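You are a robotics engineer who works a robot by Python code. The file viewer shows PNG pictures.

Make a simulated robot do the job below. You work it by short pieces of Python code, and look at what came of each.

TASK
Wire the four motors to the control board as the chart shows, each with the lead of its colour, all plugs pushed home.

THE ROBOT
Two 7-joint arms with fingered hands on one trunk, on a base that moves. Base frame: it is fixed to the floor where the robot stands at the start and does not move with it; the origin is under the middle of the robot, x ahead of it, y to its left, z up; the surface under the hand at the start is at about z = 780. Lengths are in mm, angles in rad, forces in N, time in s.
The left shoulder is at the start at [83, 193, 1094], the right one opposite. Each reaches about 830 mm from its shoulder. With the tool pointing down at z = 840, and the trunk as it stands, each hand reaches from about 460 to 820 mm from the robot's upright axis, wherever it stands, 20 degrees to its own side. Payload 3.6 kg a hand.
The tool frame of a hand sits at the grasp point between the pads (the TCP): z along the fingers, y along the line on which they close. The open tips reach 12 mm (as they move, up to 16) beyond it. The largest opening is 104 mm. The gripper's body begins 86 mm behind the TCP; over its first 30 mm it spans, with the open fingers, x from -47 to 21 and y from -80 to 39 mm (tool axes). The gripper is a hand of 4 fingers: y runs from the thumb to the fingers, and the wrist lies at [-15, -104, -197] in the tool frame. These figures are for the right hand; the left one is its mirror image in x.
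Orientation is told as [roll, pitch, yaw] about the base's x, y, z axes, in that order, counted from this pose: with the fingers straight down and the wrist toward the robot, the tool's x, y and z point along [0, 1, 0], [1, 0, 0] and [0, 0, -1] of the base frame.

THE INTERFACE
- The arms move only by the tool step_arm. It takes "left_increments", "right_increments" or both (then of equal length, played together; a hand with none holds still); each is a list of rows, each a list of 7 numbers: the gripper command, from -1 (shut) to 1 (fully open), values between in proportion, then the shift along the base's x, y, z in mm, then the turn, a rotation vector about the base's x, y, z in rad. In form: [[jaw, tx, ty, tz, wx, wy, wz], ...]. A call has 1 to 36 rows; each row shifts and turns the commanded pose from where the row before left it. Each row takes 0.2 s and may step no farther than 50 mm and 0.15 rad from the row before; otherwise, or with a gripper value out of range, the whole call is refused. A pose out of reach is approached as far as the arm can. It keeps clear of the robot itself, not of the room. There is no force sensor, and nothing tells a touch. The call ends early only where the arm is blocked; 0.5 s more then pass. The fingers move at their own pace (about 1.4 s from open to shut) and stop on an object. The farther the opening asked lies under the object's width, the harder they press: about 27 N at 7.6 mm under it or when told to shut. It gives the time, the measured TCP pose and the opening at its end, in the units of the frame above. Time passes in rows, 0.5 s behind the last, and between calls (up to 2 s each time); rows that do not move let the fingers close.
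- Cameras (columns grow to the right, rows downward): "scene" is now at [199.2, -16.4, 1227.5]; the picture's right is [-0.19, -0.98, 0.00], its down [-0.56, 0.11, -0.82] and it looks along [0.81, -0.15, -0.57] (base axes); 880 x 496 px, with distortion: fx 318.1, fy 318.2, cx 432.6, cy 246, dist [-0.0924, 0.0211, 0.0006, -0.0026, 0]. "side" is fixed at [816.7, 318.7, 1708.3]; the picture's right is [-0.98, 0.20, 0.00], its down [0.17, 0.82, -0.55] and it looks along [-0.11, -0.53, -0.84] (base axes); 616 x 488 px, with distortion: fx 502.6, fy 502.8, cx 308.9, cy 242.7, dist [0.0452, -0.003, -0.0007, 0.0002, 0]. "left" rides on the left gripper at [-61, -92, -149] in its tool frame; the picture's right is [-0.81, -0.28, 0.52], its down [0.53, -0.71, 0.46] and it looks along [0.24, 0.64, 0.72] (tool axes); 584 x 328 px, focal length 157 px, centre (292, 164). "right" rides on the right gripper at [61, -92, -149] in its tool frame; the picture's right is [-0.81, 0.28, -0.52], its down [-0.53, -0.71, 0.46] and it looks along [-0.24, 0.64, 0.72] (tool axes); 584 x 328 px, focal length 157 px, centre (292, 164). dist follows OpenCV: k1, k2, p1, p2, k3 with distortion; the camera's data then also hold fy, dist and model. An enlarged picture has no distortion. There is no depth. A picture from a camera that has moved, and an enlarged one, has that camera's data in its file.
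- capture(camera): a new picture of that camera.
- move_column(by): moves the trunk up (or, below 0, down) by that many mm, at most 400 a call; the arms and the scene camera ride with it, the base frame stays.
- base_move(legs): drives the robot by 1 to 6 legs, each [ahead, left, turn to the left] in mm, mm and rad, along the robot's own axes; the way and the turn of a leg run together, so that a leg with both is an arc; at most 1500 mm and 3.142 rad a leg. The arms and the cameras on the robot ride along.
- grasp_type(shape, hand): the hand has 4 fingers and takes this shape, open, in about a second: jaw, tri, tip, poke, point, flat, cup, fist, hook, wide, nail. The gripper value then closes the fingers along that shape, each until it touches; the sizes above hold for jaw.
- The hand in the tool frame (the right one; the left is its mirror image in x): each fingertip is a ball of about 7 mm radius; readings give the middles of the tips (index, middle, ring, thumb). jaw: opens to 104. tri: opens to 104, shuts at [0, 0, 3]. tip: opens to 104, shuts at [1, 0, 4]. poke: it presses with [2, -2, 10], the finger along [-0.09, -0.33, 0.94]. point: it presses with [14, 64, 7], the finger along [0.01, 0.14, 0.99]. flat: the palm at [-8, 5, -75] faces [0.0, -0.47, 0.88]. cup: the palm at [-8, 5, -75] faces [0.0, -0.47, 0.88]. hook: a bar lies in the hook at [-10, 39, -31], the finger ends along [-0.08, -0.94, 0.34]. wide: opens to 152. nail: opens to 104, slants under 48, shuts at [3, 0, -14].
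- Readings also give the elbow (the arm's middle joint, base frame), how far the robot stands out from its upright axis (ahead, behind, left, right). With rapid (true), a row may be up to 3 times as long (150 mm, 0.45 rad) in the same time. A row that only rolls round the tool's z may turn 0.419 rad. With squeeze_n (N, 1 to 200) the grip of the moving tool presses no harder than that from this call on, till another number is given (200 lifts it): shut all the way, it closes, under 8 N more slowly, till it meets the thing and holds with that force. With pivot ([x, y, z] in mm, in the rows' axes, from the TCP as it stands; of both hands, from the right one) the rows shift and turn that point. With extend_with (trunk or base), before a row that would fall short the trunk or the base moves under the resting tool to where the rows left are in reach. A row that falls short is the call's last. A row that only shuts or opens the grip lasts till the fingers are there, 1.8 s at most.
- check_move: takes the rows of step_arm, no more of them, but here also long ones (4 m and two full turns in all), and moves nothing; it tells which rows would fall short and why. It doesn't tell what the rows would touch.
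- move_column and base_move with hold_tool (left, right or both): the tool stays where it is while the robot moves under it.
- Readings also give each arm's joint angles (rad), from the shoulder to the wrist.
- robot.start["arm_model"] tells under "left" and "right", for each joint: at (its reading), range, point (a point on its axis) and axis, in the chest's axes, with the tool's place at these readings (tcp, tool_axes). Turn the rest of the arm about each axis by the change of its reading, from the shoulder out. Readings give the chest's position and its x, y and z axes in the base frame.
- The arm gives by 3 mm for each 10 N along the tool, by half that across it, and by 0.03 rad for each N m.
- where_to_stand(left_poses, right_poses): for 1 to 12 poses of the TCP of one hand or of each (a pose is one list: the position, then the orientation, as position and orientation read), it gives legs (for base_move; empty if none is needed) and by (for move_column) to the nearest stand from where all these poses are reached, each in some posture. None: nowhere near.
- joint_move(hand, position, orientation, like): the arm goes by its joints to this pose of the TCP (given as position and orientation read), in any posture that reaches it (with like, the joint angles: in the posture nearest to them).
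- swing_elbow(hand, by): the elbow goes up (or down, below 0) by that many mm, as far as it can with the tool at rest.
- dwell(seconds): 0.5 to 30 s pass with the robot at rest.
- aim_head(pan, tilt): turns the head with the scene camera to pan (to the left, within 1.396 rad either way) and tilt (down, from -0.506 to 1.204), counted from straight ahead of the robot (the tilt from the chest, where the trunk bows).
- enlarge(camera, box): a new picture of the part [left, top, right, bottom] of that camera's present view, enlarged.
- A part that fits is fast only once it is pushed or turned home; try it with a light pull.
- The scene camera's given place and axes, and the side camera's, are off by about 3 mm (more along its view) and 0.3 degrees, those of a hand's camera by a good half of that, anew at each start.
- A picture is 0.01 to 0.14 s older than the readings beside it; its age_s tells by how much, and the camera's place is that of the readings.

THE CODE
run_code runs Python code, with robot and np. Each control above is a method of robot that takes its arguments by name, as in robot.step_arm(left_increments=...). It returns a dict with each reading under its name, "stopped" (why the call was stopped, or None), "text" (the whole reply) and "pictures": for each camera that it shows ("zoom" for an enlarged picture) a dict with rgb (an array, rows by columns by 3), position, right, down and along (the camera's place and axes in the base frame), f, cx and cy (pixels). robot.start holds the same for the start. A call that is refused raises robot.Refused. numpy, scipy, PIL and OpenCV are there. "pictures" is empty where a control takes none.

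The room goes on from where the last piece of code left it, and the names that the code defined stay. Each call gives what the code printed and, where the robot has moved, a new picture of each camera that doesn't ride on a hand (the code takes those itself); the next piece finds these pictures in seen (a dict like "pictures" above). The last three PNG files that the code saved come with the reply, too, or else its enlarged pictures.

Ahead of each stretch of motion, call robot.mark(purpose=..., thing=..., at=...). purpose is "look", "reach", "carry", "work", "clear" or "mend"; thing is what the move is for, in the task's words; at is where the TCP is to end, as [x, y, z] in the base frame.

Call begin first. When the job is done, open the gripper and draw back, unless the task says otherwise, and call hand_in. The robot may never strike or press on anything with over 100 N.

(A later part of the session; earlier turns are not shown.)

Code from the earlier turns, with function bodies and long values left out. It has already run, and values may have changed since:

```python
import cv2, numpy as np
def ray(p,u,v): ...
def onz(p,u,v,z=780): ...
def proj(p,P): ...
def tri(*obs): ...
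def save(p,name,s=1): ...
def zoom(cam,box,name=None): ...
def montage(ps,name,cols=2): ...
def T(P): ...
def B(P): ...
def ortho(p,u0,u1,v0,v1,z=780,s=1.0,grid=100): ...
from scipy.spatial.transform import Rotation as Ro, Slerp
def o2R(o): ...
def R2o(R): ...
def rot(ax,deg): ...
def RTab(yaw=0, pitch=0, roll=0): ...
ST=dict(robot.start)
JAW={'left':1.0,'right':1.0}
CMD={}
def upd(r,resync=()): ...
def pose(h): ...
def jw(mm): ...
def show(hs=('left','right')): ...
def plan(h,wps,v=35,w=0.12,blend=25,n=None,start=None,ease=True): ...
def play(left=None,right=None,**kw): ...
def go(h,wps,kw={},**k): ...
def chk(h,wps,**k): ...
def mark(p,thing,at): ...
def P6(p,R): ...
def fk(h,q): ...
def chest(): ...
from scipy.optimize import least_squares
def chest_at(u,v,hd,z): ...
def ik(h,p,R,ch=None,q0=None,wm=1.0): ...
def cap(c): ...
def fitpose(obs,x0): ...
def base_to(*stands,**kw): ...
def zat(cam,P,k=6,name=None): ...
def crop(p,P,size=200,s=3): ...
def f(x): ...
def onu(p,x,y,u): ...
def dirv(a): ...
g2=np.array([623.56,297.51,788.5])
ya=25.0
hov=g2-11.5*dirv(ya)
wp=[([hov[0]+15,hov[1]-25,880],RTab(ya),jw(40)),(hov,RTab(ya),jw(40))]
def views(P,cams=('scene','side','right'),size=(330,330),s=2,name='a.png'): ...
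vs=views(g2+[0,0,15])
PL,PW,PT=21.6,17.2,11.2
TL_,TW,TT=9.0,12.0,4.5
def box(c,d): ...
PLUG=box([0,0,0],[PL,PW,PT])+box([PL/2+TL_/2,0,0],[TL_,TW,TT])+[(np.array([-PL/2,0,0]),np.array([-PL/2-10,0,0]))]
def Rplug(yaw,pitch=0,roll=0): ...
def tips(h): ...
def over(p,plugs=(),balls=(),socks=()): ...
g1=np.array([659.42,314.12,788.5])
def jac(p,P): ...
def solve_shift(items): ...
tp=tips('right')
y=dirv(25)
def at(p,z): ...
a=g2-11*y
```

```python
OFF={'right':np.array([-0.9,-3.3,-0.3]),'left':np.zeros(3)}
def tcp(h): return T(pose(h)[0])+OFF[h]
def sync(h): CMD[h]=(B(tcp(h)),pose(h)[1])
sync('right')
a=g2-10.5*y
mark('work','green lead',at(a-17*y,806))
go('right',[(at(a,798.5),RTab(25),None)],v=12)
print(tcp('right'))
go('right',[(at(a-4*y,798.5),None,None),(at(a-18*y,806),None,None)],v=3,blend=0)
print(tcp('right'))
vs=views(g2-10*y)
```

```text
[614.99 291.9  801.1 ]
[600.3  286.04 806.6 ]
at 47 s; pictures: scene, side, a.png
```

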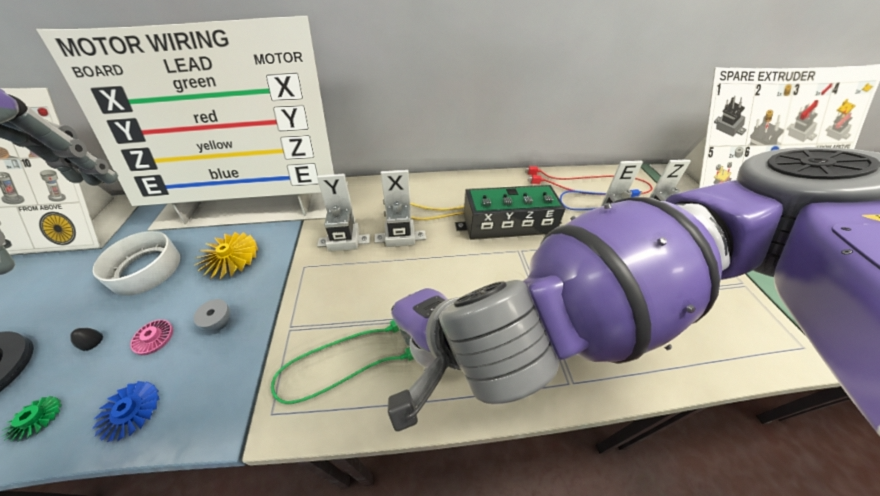

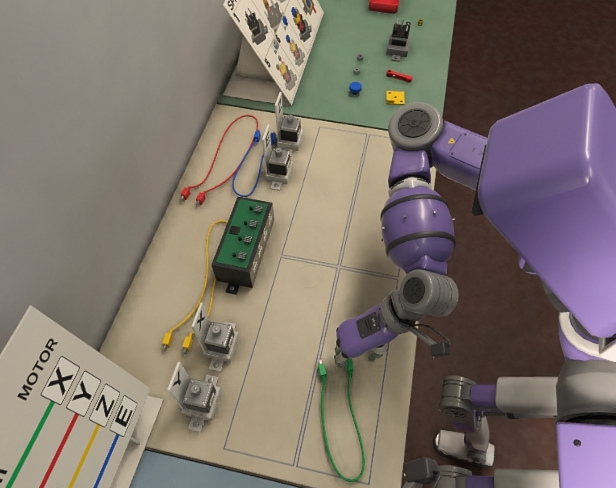

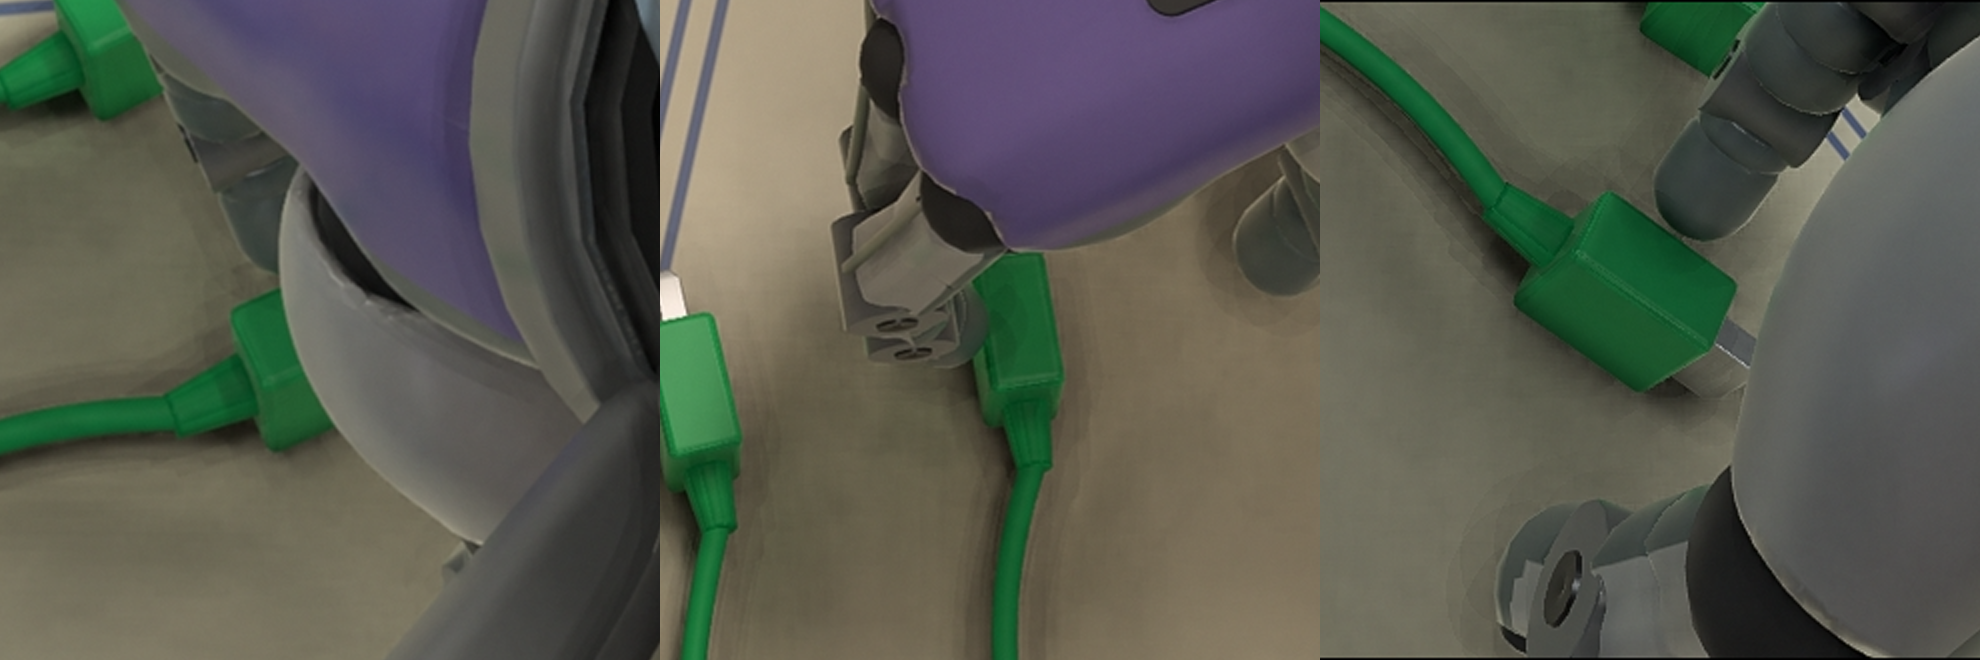

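```python
mark('mend','green lead',[612,292,900])
sync('right')
go('right',[([600,270,915],None,jw(26))],v=35)
s=ik('right',[612,292,905],RTab(20),None,[1.66,0.65,-1.48,2.21,0.57,-1.37,1.19]);print(s)
try:
    r=upd(robot.joint_move(hand='right',position=[float(x) for x in B([612,292,905])],orientation=[float(x) for x in R2o(RTab(20))],like=[float(x) for x in s['q']]),('right',))
except robot.Refused as e: print('refused',e)
show(['right']);print(ST['right_fingertips'])
vs=views([615,293,789])
```

```text
{'q': array([ 2.22,  0.57, -1.58,  2.44,  0.98, -1.51,  1.55]), 'err': 0.0, 'marg': 0.07, 'elbow': array([ 575.14,  -41.67, 1109.28]), 'wrist': array([ 518.94,  242.25, 1102.24])}
right T [612.32 292.16 906.6 ] rpy [-0.06  0.   20.06] w 25.3 err [0. 0. 0.] [0. 0. 0.] elbow [ 575.57  -42.95 1095.1 ] q [ 2.16  0.57 -1.53  2.44  0.97 -1.56  1.51]
base [215.29 293.5 ] -0.39 chest [ 281.92  296.37 1100.5 ] t 53.8
[[-0.2, 20.2, 4.4], [-8.6, -4.1, -47.7], [-24.8, -6.7, -55.8], [-0.1, -20.4, 3.2]]
at 54 s; pictures: scene, side, a.png
```

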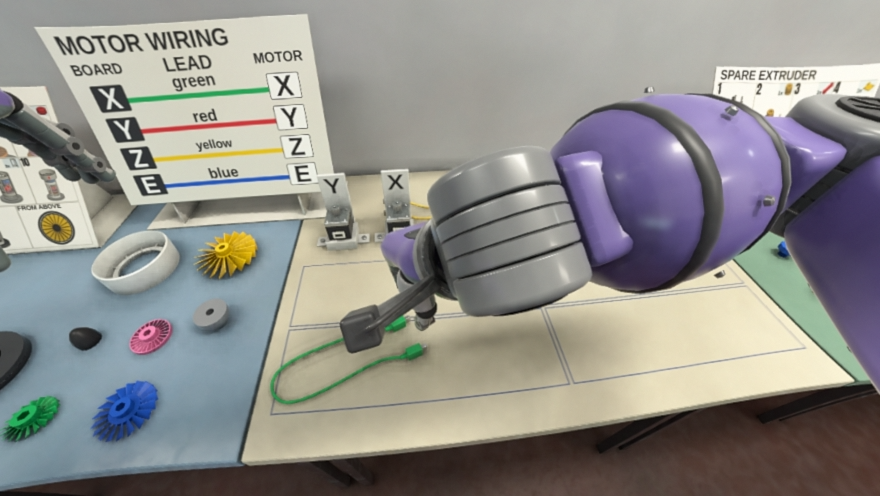

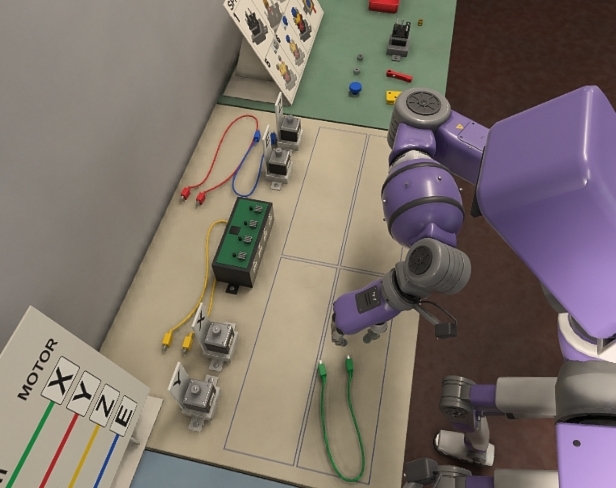

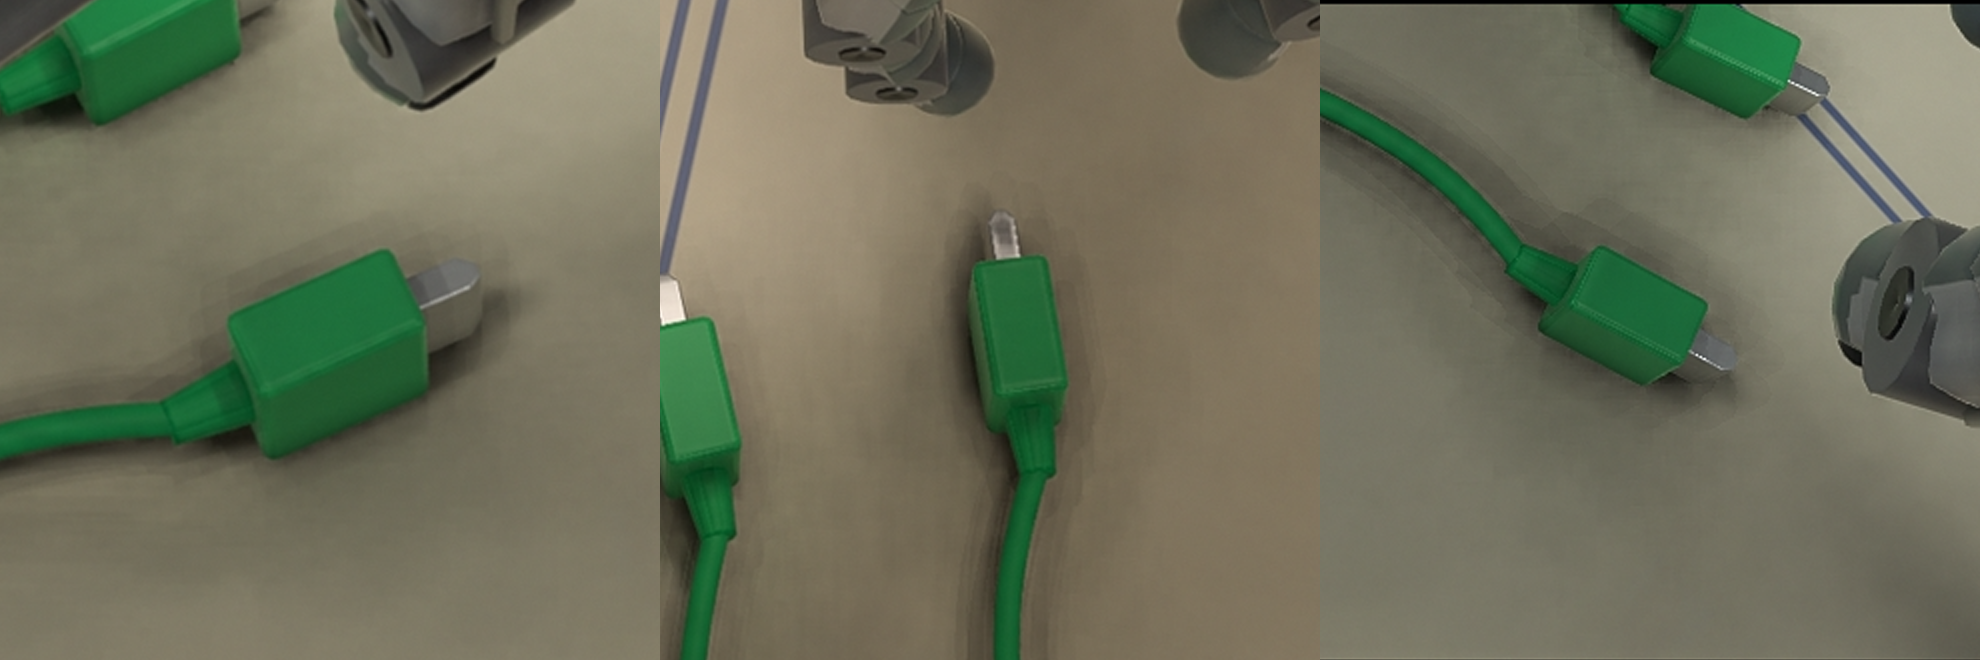

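```python
import itertools
from scipy.ndimage import map_coordinates
from scipy.spatial import ConvexHull
def cscore(rgb,col):
    a=cv2.GaussianBlur(rgb,(0,0),1.0).astype(float)+6;r,g,b=a[...,0],a[...,1],a[...,2];m=a.max(2)
    s={'green':(g-np.maximum(r,b))/m/0.45,'red':((r-np.maximum(g,b))/m-0.15)/0.5,'blue':(b-np.maximum(r,g))/m/0.45,'yellow':((np.minimum(r,g*1.25)-b)/m-0.32)/0.45}[col]
    return s
RB=1.0
def corners(): return np.array(list(itertools.product([-1,1],repeat=3)))*(np.array([PL,PW,PT])/2-RB)
def pj(p,P):  # table points -> pixels (undistorted views)
    c=B(P)-np.array(p['position']);z=c@p['along'];return np.stack([p['f']*(c@p['right'])/z+p['cx'],p.get('fy',p['f'])*(c@p['down'])/z+p['cy']],-1),z
def fitplug(vws,col,c,R,free=(0,1,5),searches=(3,2,1.2,0.7),verbose=False,prior=None):
    c=np.array(c,float);SC=[cscore(v['rgb'],col) for v in vws];Cn=corners();free=list(free)
    for sr in searches:
        data=[]
        for v,S in zip(vws,SC):
            q,z=pj(v,c+Cn@R.T);k=v['f']/z.mean();h=ConvexHull(q).vertices;L=[]
            for i,j in zip(h,np.roll(h,-1)):
                e=q[j]-q[i];ln=np.linalg.norm(e);n=np.array([e[1],-e[0]])/ln
                for t in np.linspace(0.06,0.94,max(2,int(ln/k/0.8))):
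                    p0=q[i]+t*e+n*RB*k;d=np.arange(-sr*k,sr*k,0.5);pts=p0+d[:,None]*n
                    s=map_coordinates(S,[pts[:,1],pts[:,0]],order=1,mode='nearest')-0.5
                    ix=np.where((s[:-1]>0)&(s[1:]<=0))[0]
                    if len(ix):
                        m=ix[np.argmin(abs(d[ix]))];dd=d[m]+0.5*s[m]/(s[m]-s[m+1]);L.append((i,j,*(p0+dd*n)))
            data.append((v,k,np.array(L).reshape(-1,4)))
        def mk(x):
            y=np.zeros(6);y[free]=x;return c+y[:3],Ro.from_rotvec(y[3:]/10).as_matrix()@R
        def f(x):
            cc,RR=mk(x);out=[0.03*x]
            for v,k,L in data:
                if not len(L): continue
                q,_=pj(v,cc+Cn@RR.T);a=q[L[:,0].astype(int)];e=q[L[:,1].astype(int)]-a;n=np.stack([e[:,1],-e[:,0]],1)/np.linalg.norm(e,axis=1)[:,None]
                out.append(((L[:,2:]-a)*n).sum(1)/k-RB)
            return np.concatenate(out)
        s=least_squares(f,np.zeros(len(free)),loss='cauchy',f_scale=max(0.12,sr/5));c,R=mk(s.x)
    r=s.fun[len(free):]
    if verbose: print('n',[len(d[2]) for d in data],'med',np.median(r).round(2),'mad',np.median(abs(r)).round(2))
    return c,R
def ypr(R): return Ro.from_matrix(R).as_euler('ZYX',degrees=True)
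res=[]
for v in vs:
    c,R=fitplug([v],'green',[613.5,292,788.6],Rplug(-70,0,90),verbose=True);print(c,ypr(R));res.append(over(v,[(c,R)],tips('right')[[0,3]]))
montage(res,'a.png',3)
```

```text
n [51] med 0.01 mad 0.03
[612.77 293.36 788.6 ] [-70.92   0.    90.  ]
n [70] med 0.07 mad 0.08
[610.51 293.47 788.6 ] [-70.59   0.    90.  ]
n [20] med 0.13 mad 0.24
[615.5  292.86 788.6 ] [-62.5   0.   90. ]
at 54 s; pictures: a.png
```

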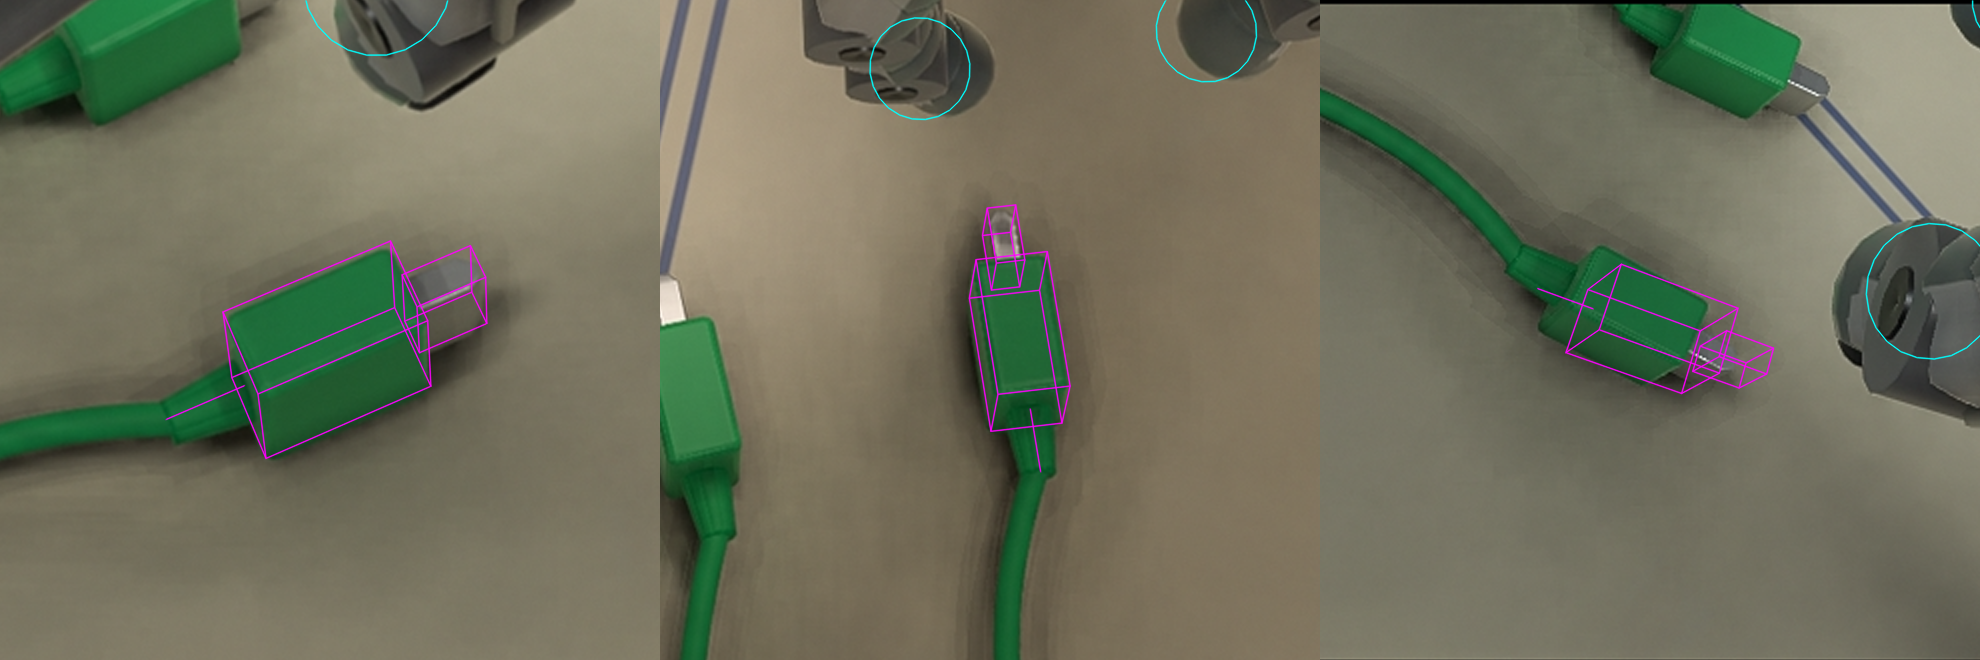

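```python
def initc(v,col,c,z=None):
    S=cscore(v['rgb'],col);k=v['f']/pj(v,[c])[1][0];m=(S>0.5).astype(np.uint8)
    n=int(7.5*k)|1;m=cv2.morphologyEx(m,cv2.MORPH_OPEN,cv2.getStructuringElement(cv2.MORPH_ELLIPSE,(n,n)))
    N,lab,st,ce=cv2.connectedComponentsWithStats(m);q=pj(v,[c])[0][0]
    if N<2: return np.array(c,float)
    i=1+np.argmin(np.linalg.norm(ce[1:]-q,axis=1));return T(onz(v,*ce[i],c[2] if z is None else z))
c,R=fitplug([vs[2]],'green',initc(vs[2],'green',[613.5,292,788.6]),Rplug(-70,0,90),verbose=True);print(c,ypr(R))
g2=np.array([612.77,293.36,788.6]);y=dirv(19.2)
sync('right');mark('work','green lead',at(g2-17.1*y,807))
go('right',[(at(g2-17.1*y,814),RTab(19.2),None)],v=25)
show(['right']);print(ST['right_fingertips'])
vs=views(g2+[0,0,8],name=None);res=[]
for v in vs:
    if v is vs[0]: res.append(over(v,[(g2,Rplug(-70.8,0,90))],tips('right')[[0,3]]));continue
    c,R=fitplug([v],'green',initc(v,'green',g2) if v is vs[2] else g2+[-2,0,0],Rplug(-70,0,90),verbose=True);print(c,ypr(R));res.append(over(v,[(c,R)],tips('right')[[0,3]]))
montage(res,'a.png',3)
```

```text
n [48] med 0.24 mad 0.24
[613.46 297.92 788.6 ] [-76.15   0.    90.  ]
right T [595.73 289.06 811.8 ] rpy [ 0.11  0.06 18.97] w 25.3 err [-0.89  1.32 -2.2 ] [ 0.09  0.09 -0.23] elbow [ 573.64  -37.46 1033.6 ] q [ 1.96  0.56 -1.75  2.45  0.61 -1.53  1.61]
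base [215.2  293.46] -0.39 chest [ 282.19  296.49 1102.  ] t 55.5
[[-0.2, 20.2, 4.4], [-8.6, -4.1, -47.7], [-24.8, -6.7, -55.8], [-0.1, -20.4, 3.2]]
n [37] med 0.06 mad 0.07
[610.63 294.47 788.6 ] [-69.85   0.    90.  ]
n [55] med 0.04 mad 0.05
[613.44 298.11 788.6 ] [-70.4   0.   90. ]
at 55 s; pictures: scene, side, a.png
```

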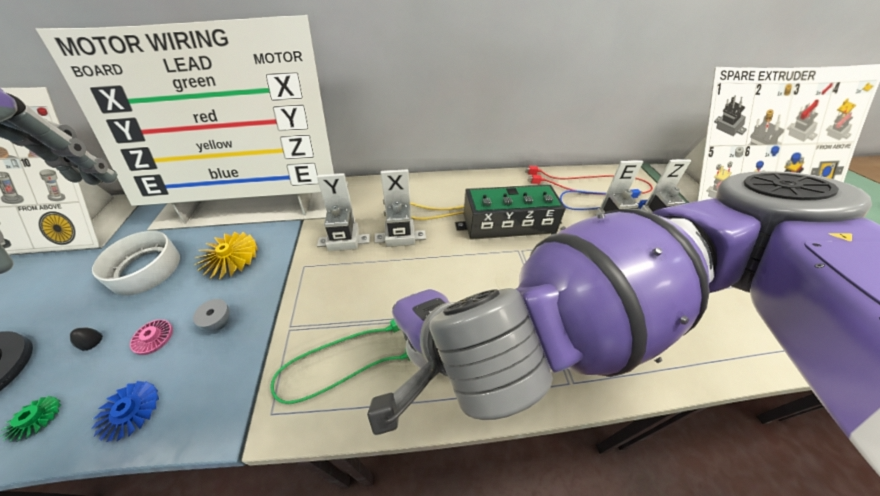

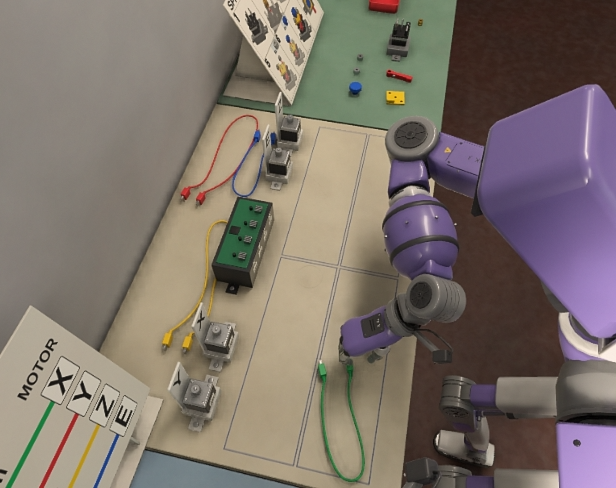

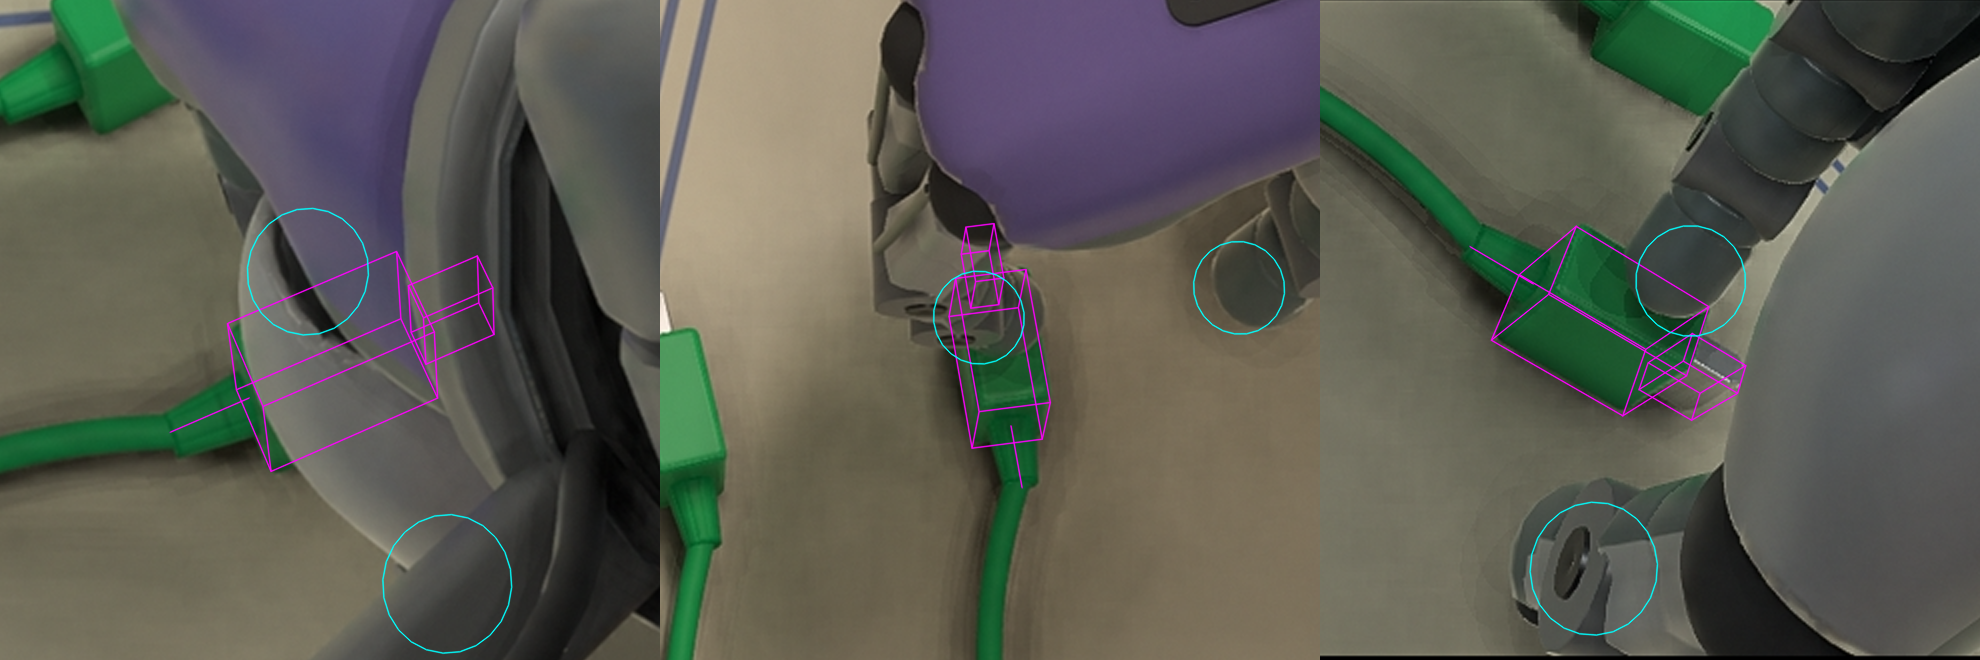

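```python
tp=tips('right');cs=np.array([610.63,294.47,788.6]);chh=np.array([613.44,298.11,788.6])
def f(X): return np.r_[pj(vs[1],[cs+X])[0][0]-pj(vs[1],[tp[0]])[0][0]-[19,-3],pj(vs[2],[chh+X])[0][0]-pj(vs[2],[tp[0]])[0][0]-[-13,-15]]
s=least_squares(f,[3,0,19]);X=s.x;print(X,s.fun,'along y',X@y,'along axis',X@dirv(-70.8),'gap',X[2]-8.6-7)
print('reading ball',tp[0], tp[0]-cs,tp[0]-chh)
big=[crop(vs[2],tp[0],200,4),crop(vs[1],tp[3],200,4)]
montage([over(b,[],tp[[0,3]]) for b in big],'a.png')
```

```text
[ 1.48 -0.12 18.86] [-0.   -0.06 -0.04 -0.02] along y 1.3576625675150644 along axis 0.604841354716632 gap 3.25684724569677
reading ball [614.89 295.44 807.38] [ 4.26  0.97 18.78] [ 1.45 -2.67 18.78]
at 55 s; pictures: a.png
```

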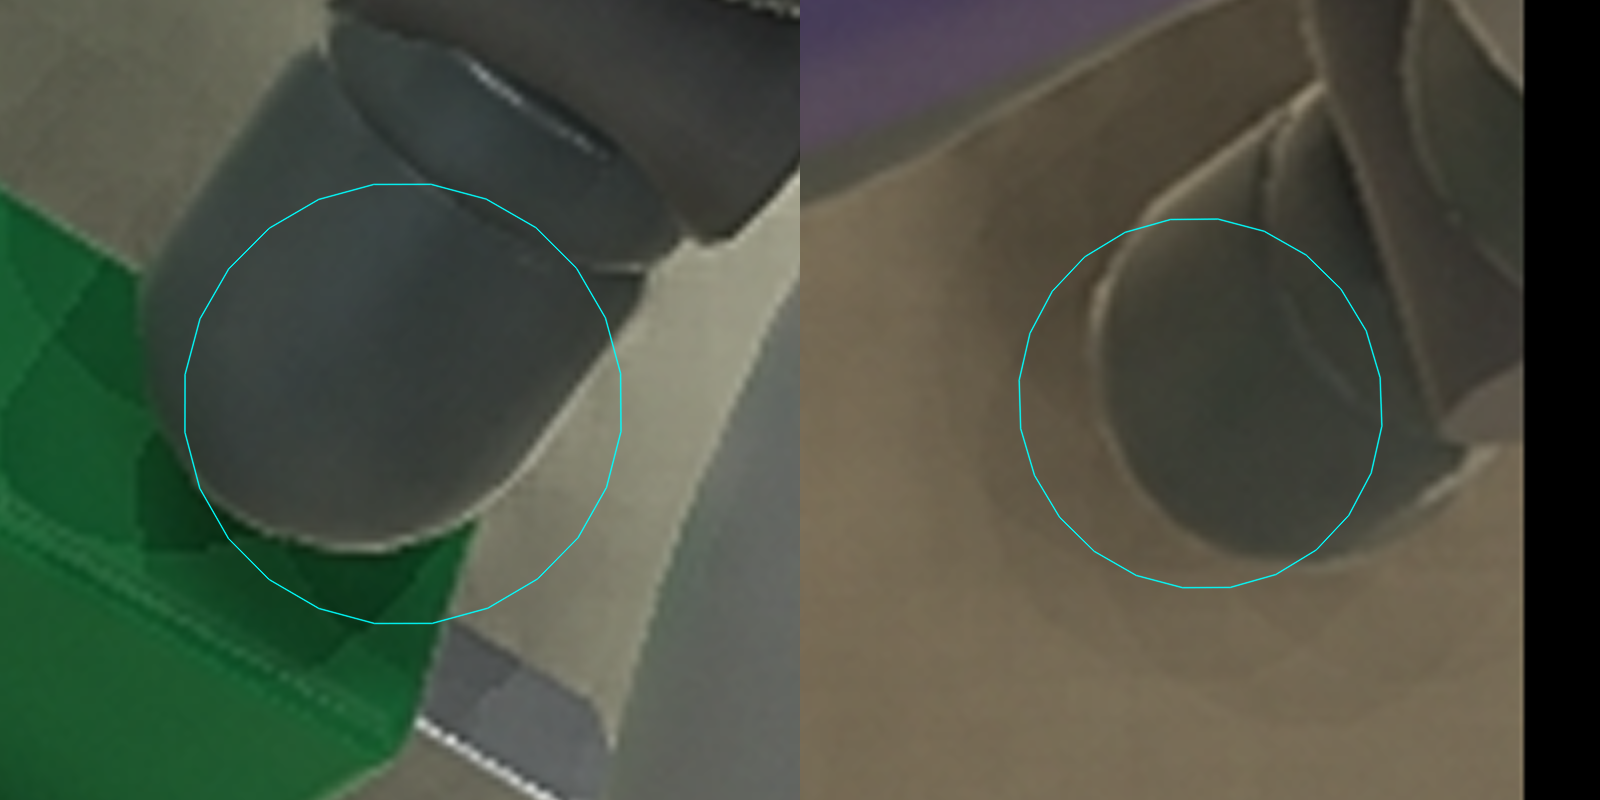

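```python
HC={'right':np.array([-2.4,-0.9,0.1]),'left':np.zeros(3)}
_zat=zat
def zat(cam,P,k=6,name=None):
    p=dict(_zat(cam,P,k,name))
    if cam in HC: p['position']=np.array(p['position'])+pose(cam)[1]@HC[cam]
    return p
def rel(h,*ds,v=3,R=None,j=None,kw={},blend=0):
    p=T(CMD[h][0]);wp=[]
    for d in ds: p=p+np.array(d,float);wp.append((p,R,j))
    return go(h,wp,v=v,blend=blend,kw=kw)
rel('right',1.7*y+[0,0,-2.5],[0,0,-2.6],v=3)
print(T(pose('right')[0]),ST['right_fingertips'])
v1=views(g2+[0,0,8],('side','right'),name=None)
rel('right',21*y,v=3)
print(T(pose('right')[0]),ST['right_fingertips'])
v2=views(g2+[0,0,8]+10*y,('side','right'),name=None)
montage(v1+v2,'a.png',2)
```

```text
[600.16 291.39 811.5 ] [[-1.0, 18.9, 2.8], [-8.6, -4.1, -47.7], [-24.8, -6.7, -55.8], [-0.1, -20.4, 3.2]]
[616.9  298.29 806.8 ] [[-0.2, 19.9, 3.7], [-8.6, -4.1, -47.7], [-24.8, -6.7, -55.8], [-0.1, -20.4, 3.2]]
at 59 s; pictures: scene, side, a.png
```

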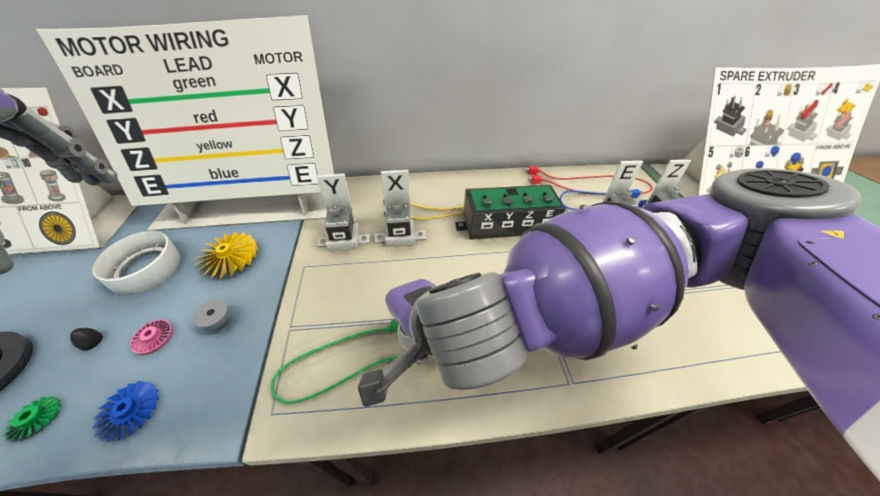

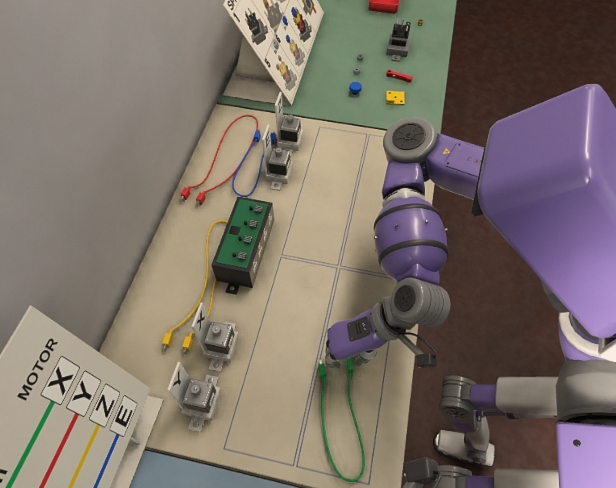

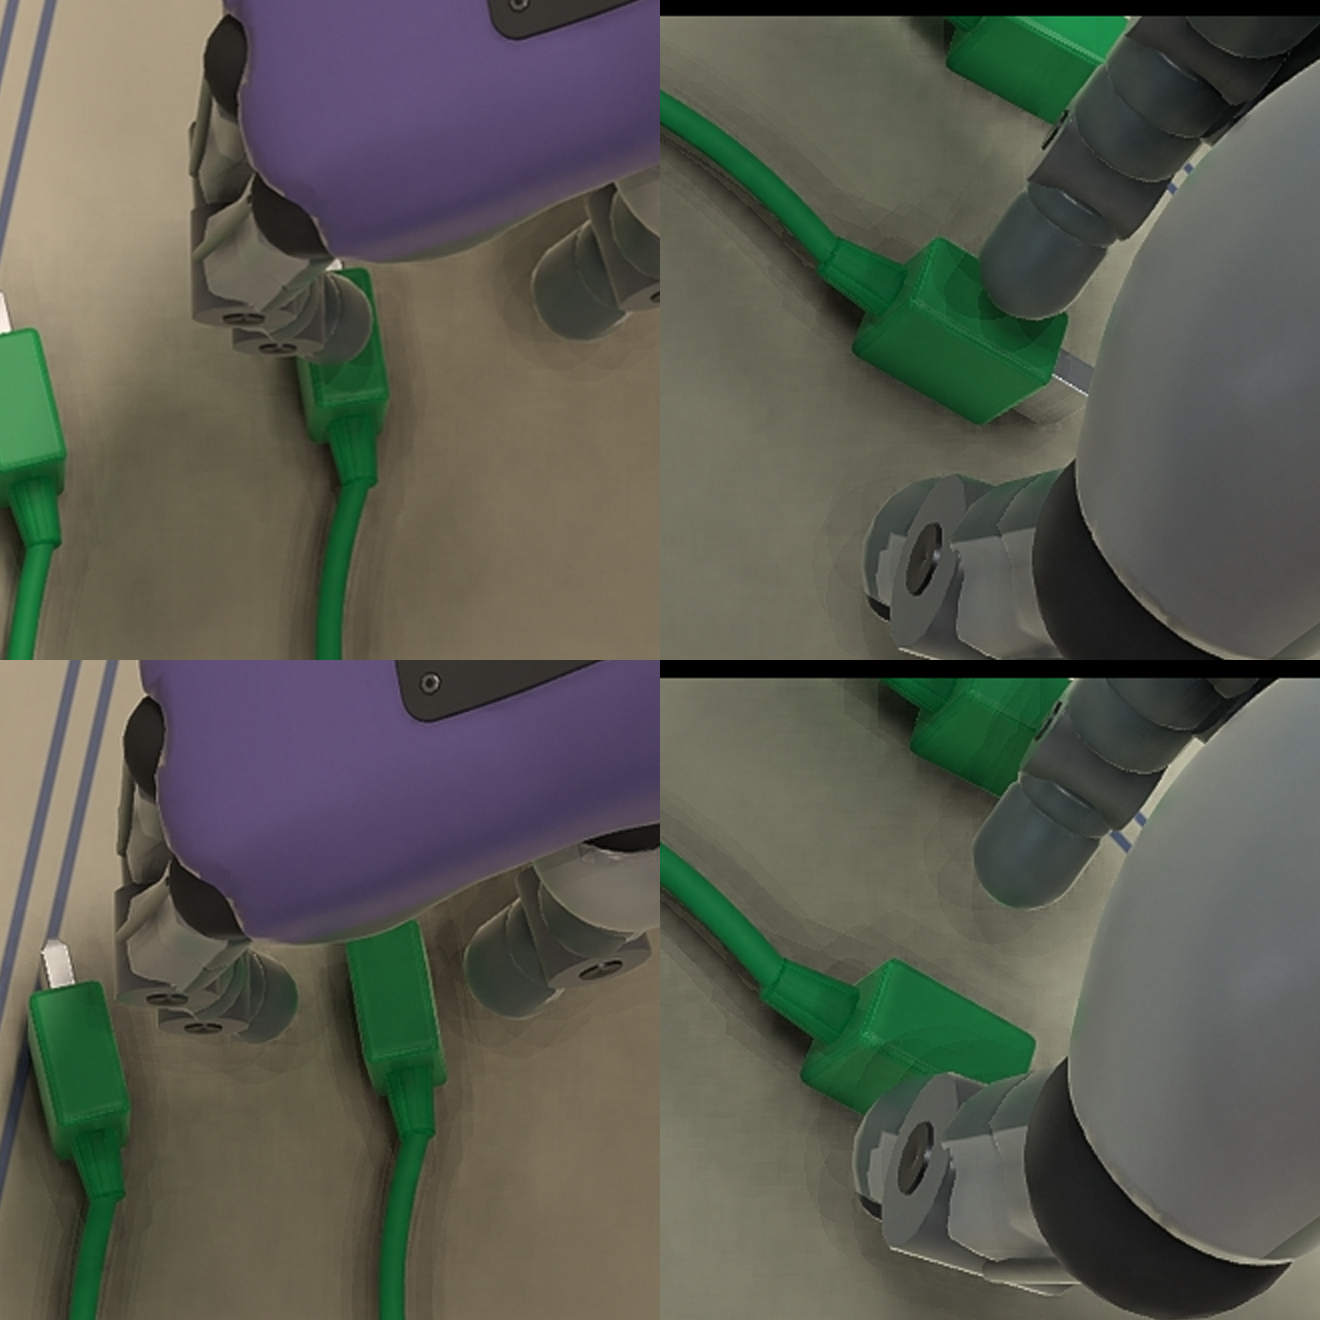

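```python
for nm,v in (('press',v1[1]),('after',v2[1])):
    c,R=fitplug([v],'green',g2+[0.7,2.2,0],Rplug(-70.5,0,90),verbose=True);print(nm,c,ypr(R))
    c,R=fitplug([v],'green',c,R,free=range(6),searches=(1,.7),verbose=True);print(nm,'6dof',c,ypr(R))
for nm,v in (('hover',vs[1]),('press',v1[0]),('after',v2[0])):
    c,R=fitplug([v],'green',cs,Rplug(-70.5,0,90),verbose=True);print(nm,c,ypr(R))
show(['right'])
tp=tips('right');print(tp)
montage([over(crop(v2[1],tp[0],200,3),[],tp[[0,3]]),over(crop(v2[0],tp[3],200,3),[],tp[[0,3]]),over(crop(v2[0],tp[0],200,3),[],tp[[0,3]])],'a.png',3)
save(cap('right'),'b.png',2)
```

```text
n [54] med 0.02 mad 0.06
press [613.83 295.05 788.6 ] [-70.74   0.    90.  ]
n [63] med -0.01 mad 0.04
press 6dof [611.28 295.64 793.32] [-68.92   3.47  83.76]
n [39] med -0.0 mad 0.02
after [613.92 296.58 788.6 ] [-70.46   0.    90.  ]
n [40] med -0.0 mad 0.02
after 6dof [611.11 297.18 792.25] [-68.39   3.45  85.91]
n [37] med 0.06 mad 0.07
hover [610.63 294.47 788.6 ] [-69.85   0.    90.  ]
n [50] med 0.06 mad 0.08
press [610.49 293.52 788.6 ] [-70.76   0.    90.  ]
n [59] med -0.12 mad 0.22
after [611.36 295.26 788.6 ] [-66.04   0.    90.  ]
right T [616.9  298.29 806.8 ] rpy [-0.06  0.11 18.97] w 27.2 err [-1.15  3.09 -2.1 ] [-0.09  0.09 -0.23] elbow [ 575.26  -32.56 1035.7 ] q [ 1.97  0.54 -1.75  2.36  0.62 -1.47  1.57]
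base [215.2  293.46] -0.39 chest [ 282.15  296.58 1102.5 ] t 58.8
[[635.78 304.57 803.06]
 [615.9  288.9  854.52]
 [618.72 272.75 862.64]
 [597.64 291.56 803.64]]
at 59 s; pictures: a.png, b.png
```

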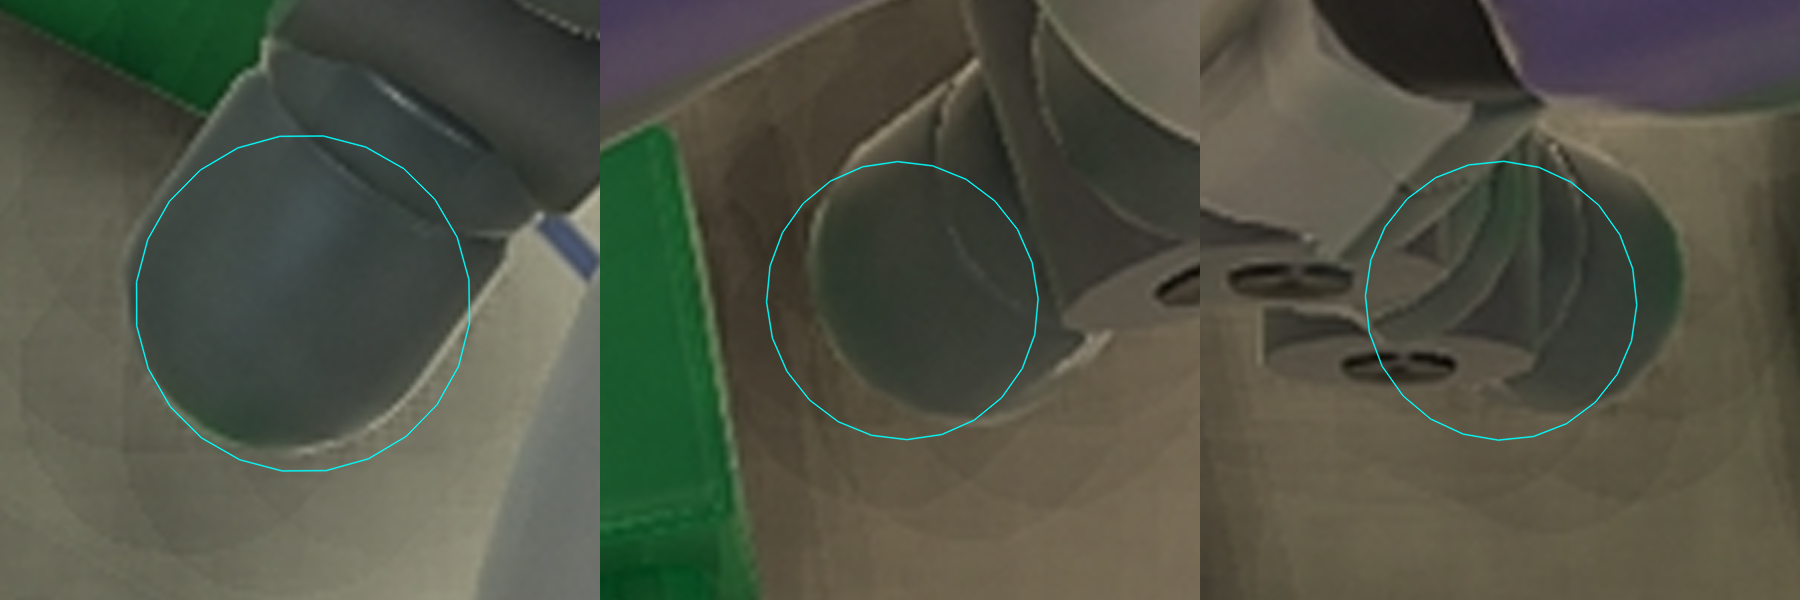

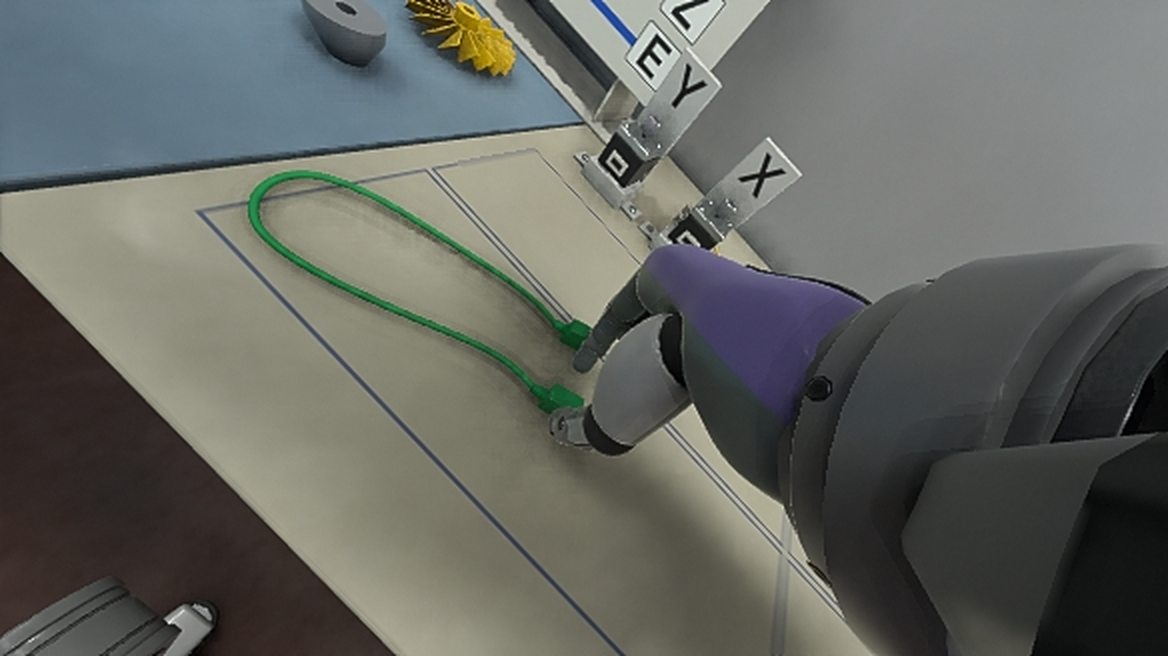

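```python
def camR(v): return np.stack([v['right'],v['down'],v['along']],1)
print(np.rad2deg(T(Ro.from_matrix(camR(v1[1])@camR(vs[2]).T).as_rotvec())),np.rad2deg(T(Ro.from_matrix(camR(v2[1])@camR(vs[2]).T).as_rotvec())))
print(T(vs[2]['position']),T(v1[1]['position']),T(v2[1]['position']))
P=np.array([614,295,800.])
montage([crop(vs[2],P+[0,2.5,0],260,2.5),crop(v1[1],P,260,2.5),crop(vs[1],P+[-12,0,0],400,1.625),crop(v1[0],P+[-12,0,0],400,1.625)],'a.png',2)
```

```text
[ 0.17 -0.44 -0.14] [-0.07  0.02 -0.04]
[489.87 317.19 962.7 ] [491.68 315.81 959.99] [511.77 324.77 955.8 ]
at 59 s; pictures: a.png
```

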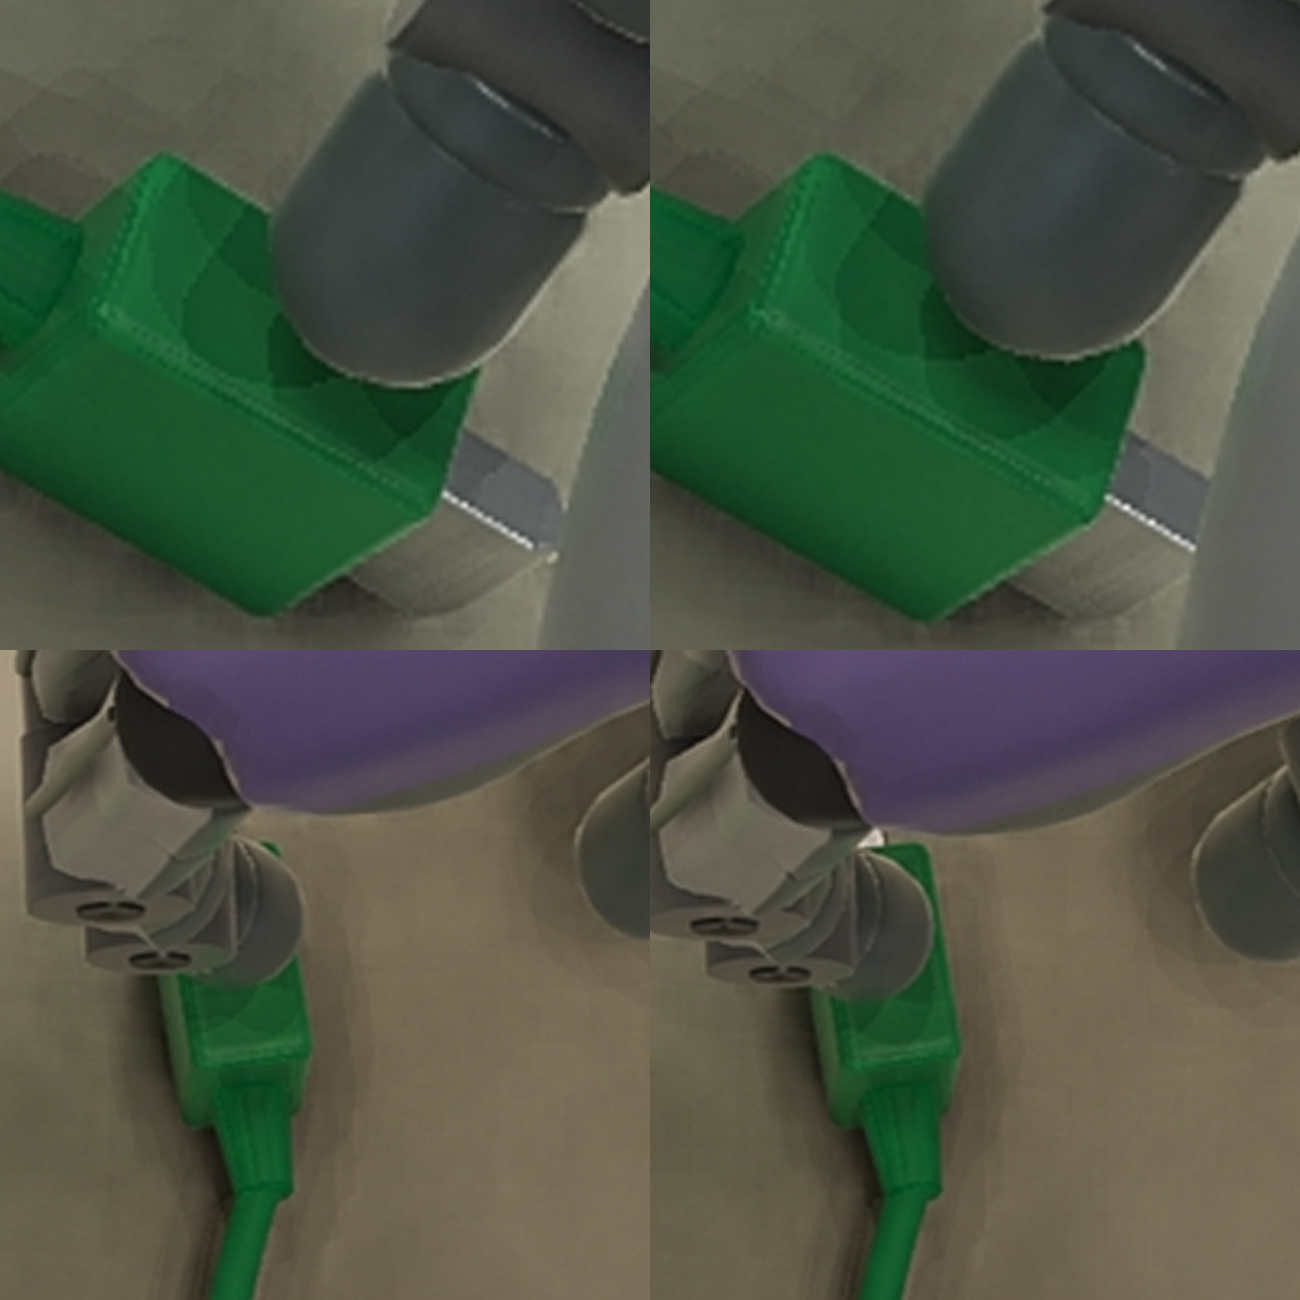

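```python
mark('mend','green lead',at(g2,802))
rel('right',[0,0,5.5],-22.5*y+[0,0,0.5],v=8,blend=2)
print(T(pose('right')[0]),tips('right')[0]-[613.9,296,780])
log=[]
def snap():
    v=views(g2+[0,0,6]+6*y,('right',),size=(260,260),s=2,name=None)[0];log.append(v);d=tips('right')[0]-[613.9,296,780];print('ball y,z',d@y-5.6,d[2],'tcp',T(pose('right')[0]))
snap()
rel('right',[0,0,-6],v=3);snap()
rel('right',6*y+[0,0,0.6],v=3);snap()
rel('right',6*y+[0,0,-0.4],v=3);snap()
montage(log,'a.png',4)
```

```text
[597.17 290.48 814.2 ] [ 2.15  0.76 30.5 ]
ball y,z -3.3150546895338247 30.499801850033236 tcp [597.17 290.48 814.2 ]
ball y,z -2.8595389363468513 28.51406591580144 tcp [598.52 290.65 812.1 ]
ball y,z 5.071221285853483 24.903552872867976 tcp [604.73 291.48 808.9 ]
ball y,z 7.765719449395936 23.38281899954518 tcp [608.63 294.01 807.2 ]
at 66 s; pictures: scene, side
```

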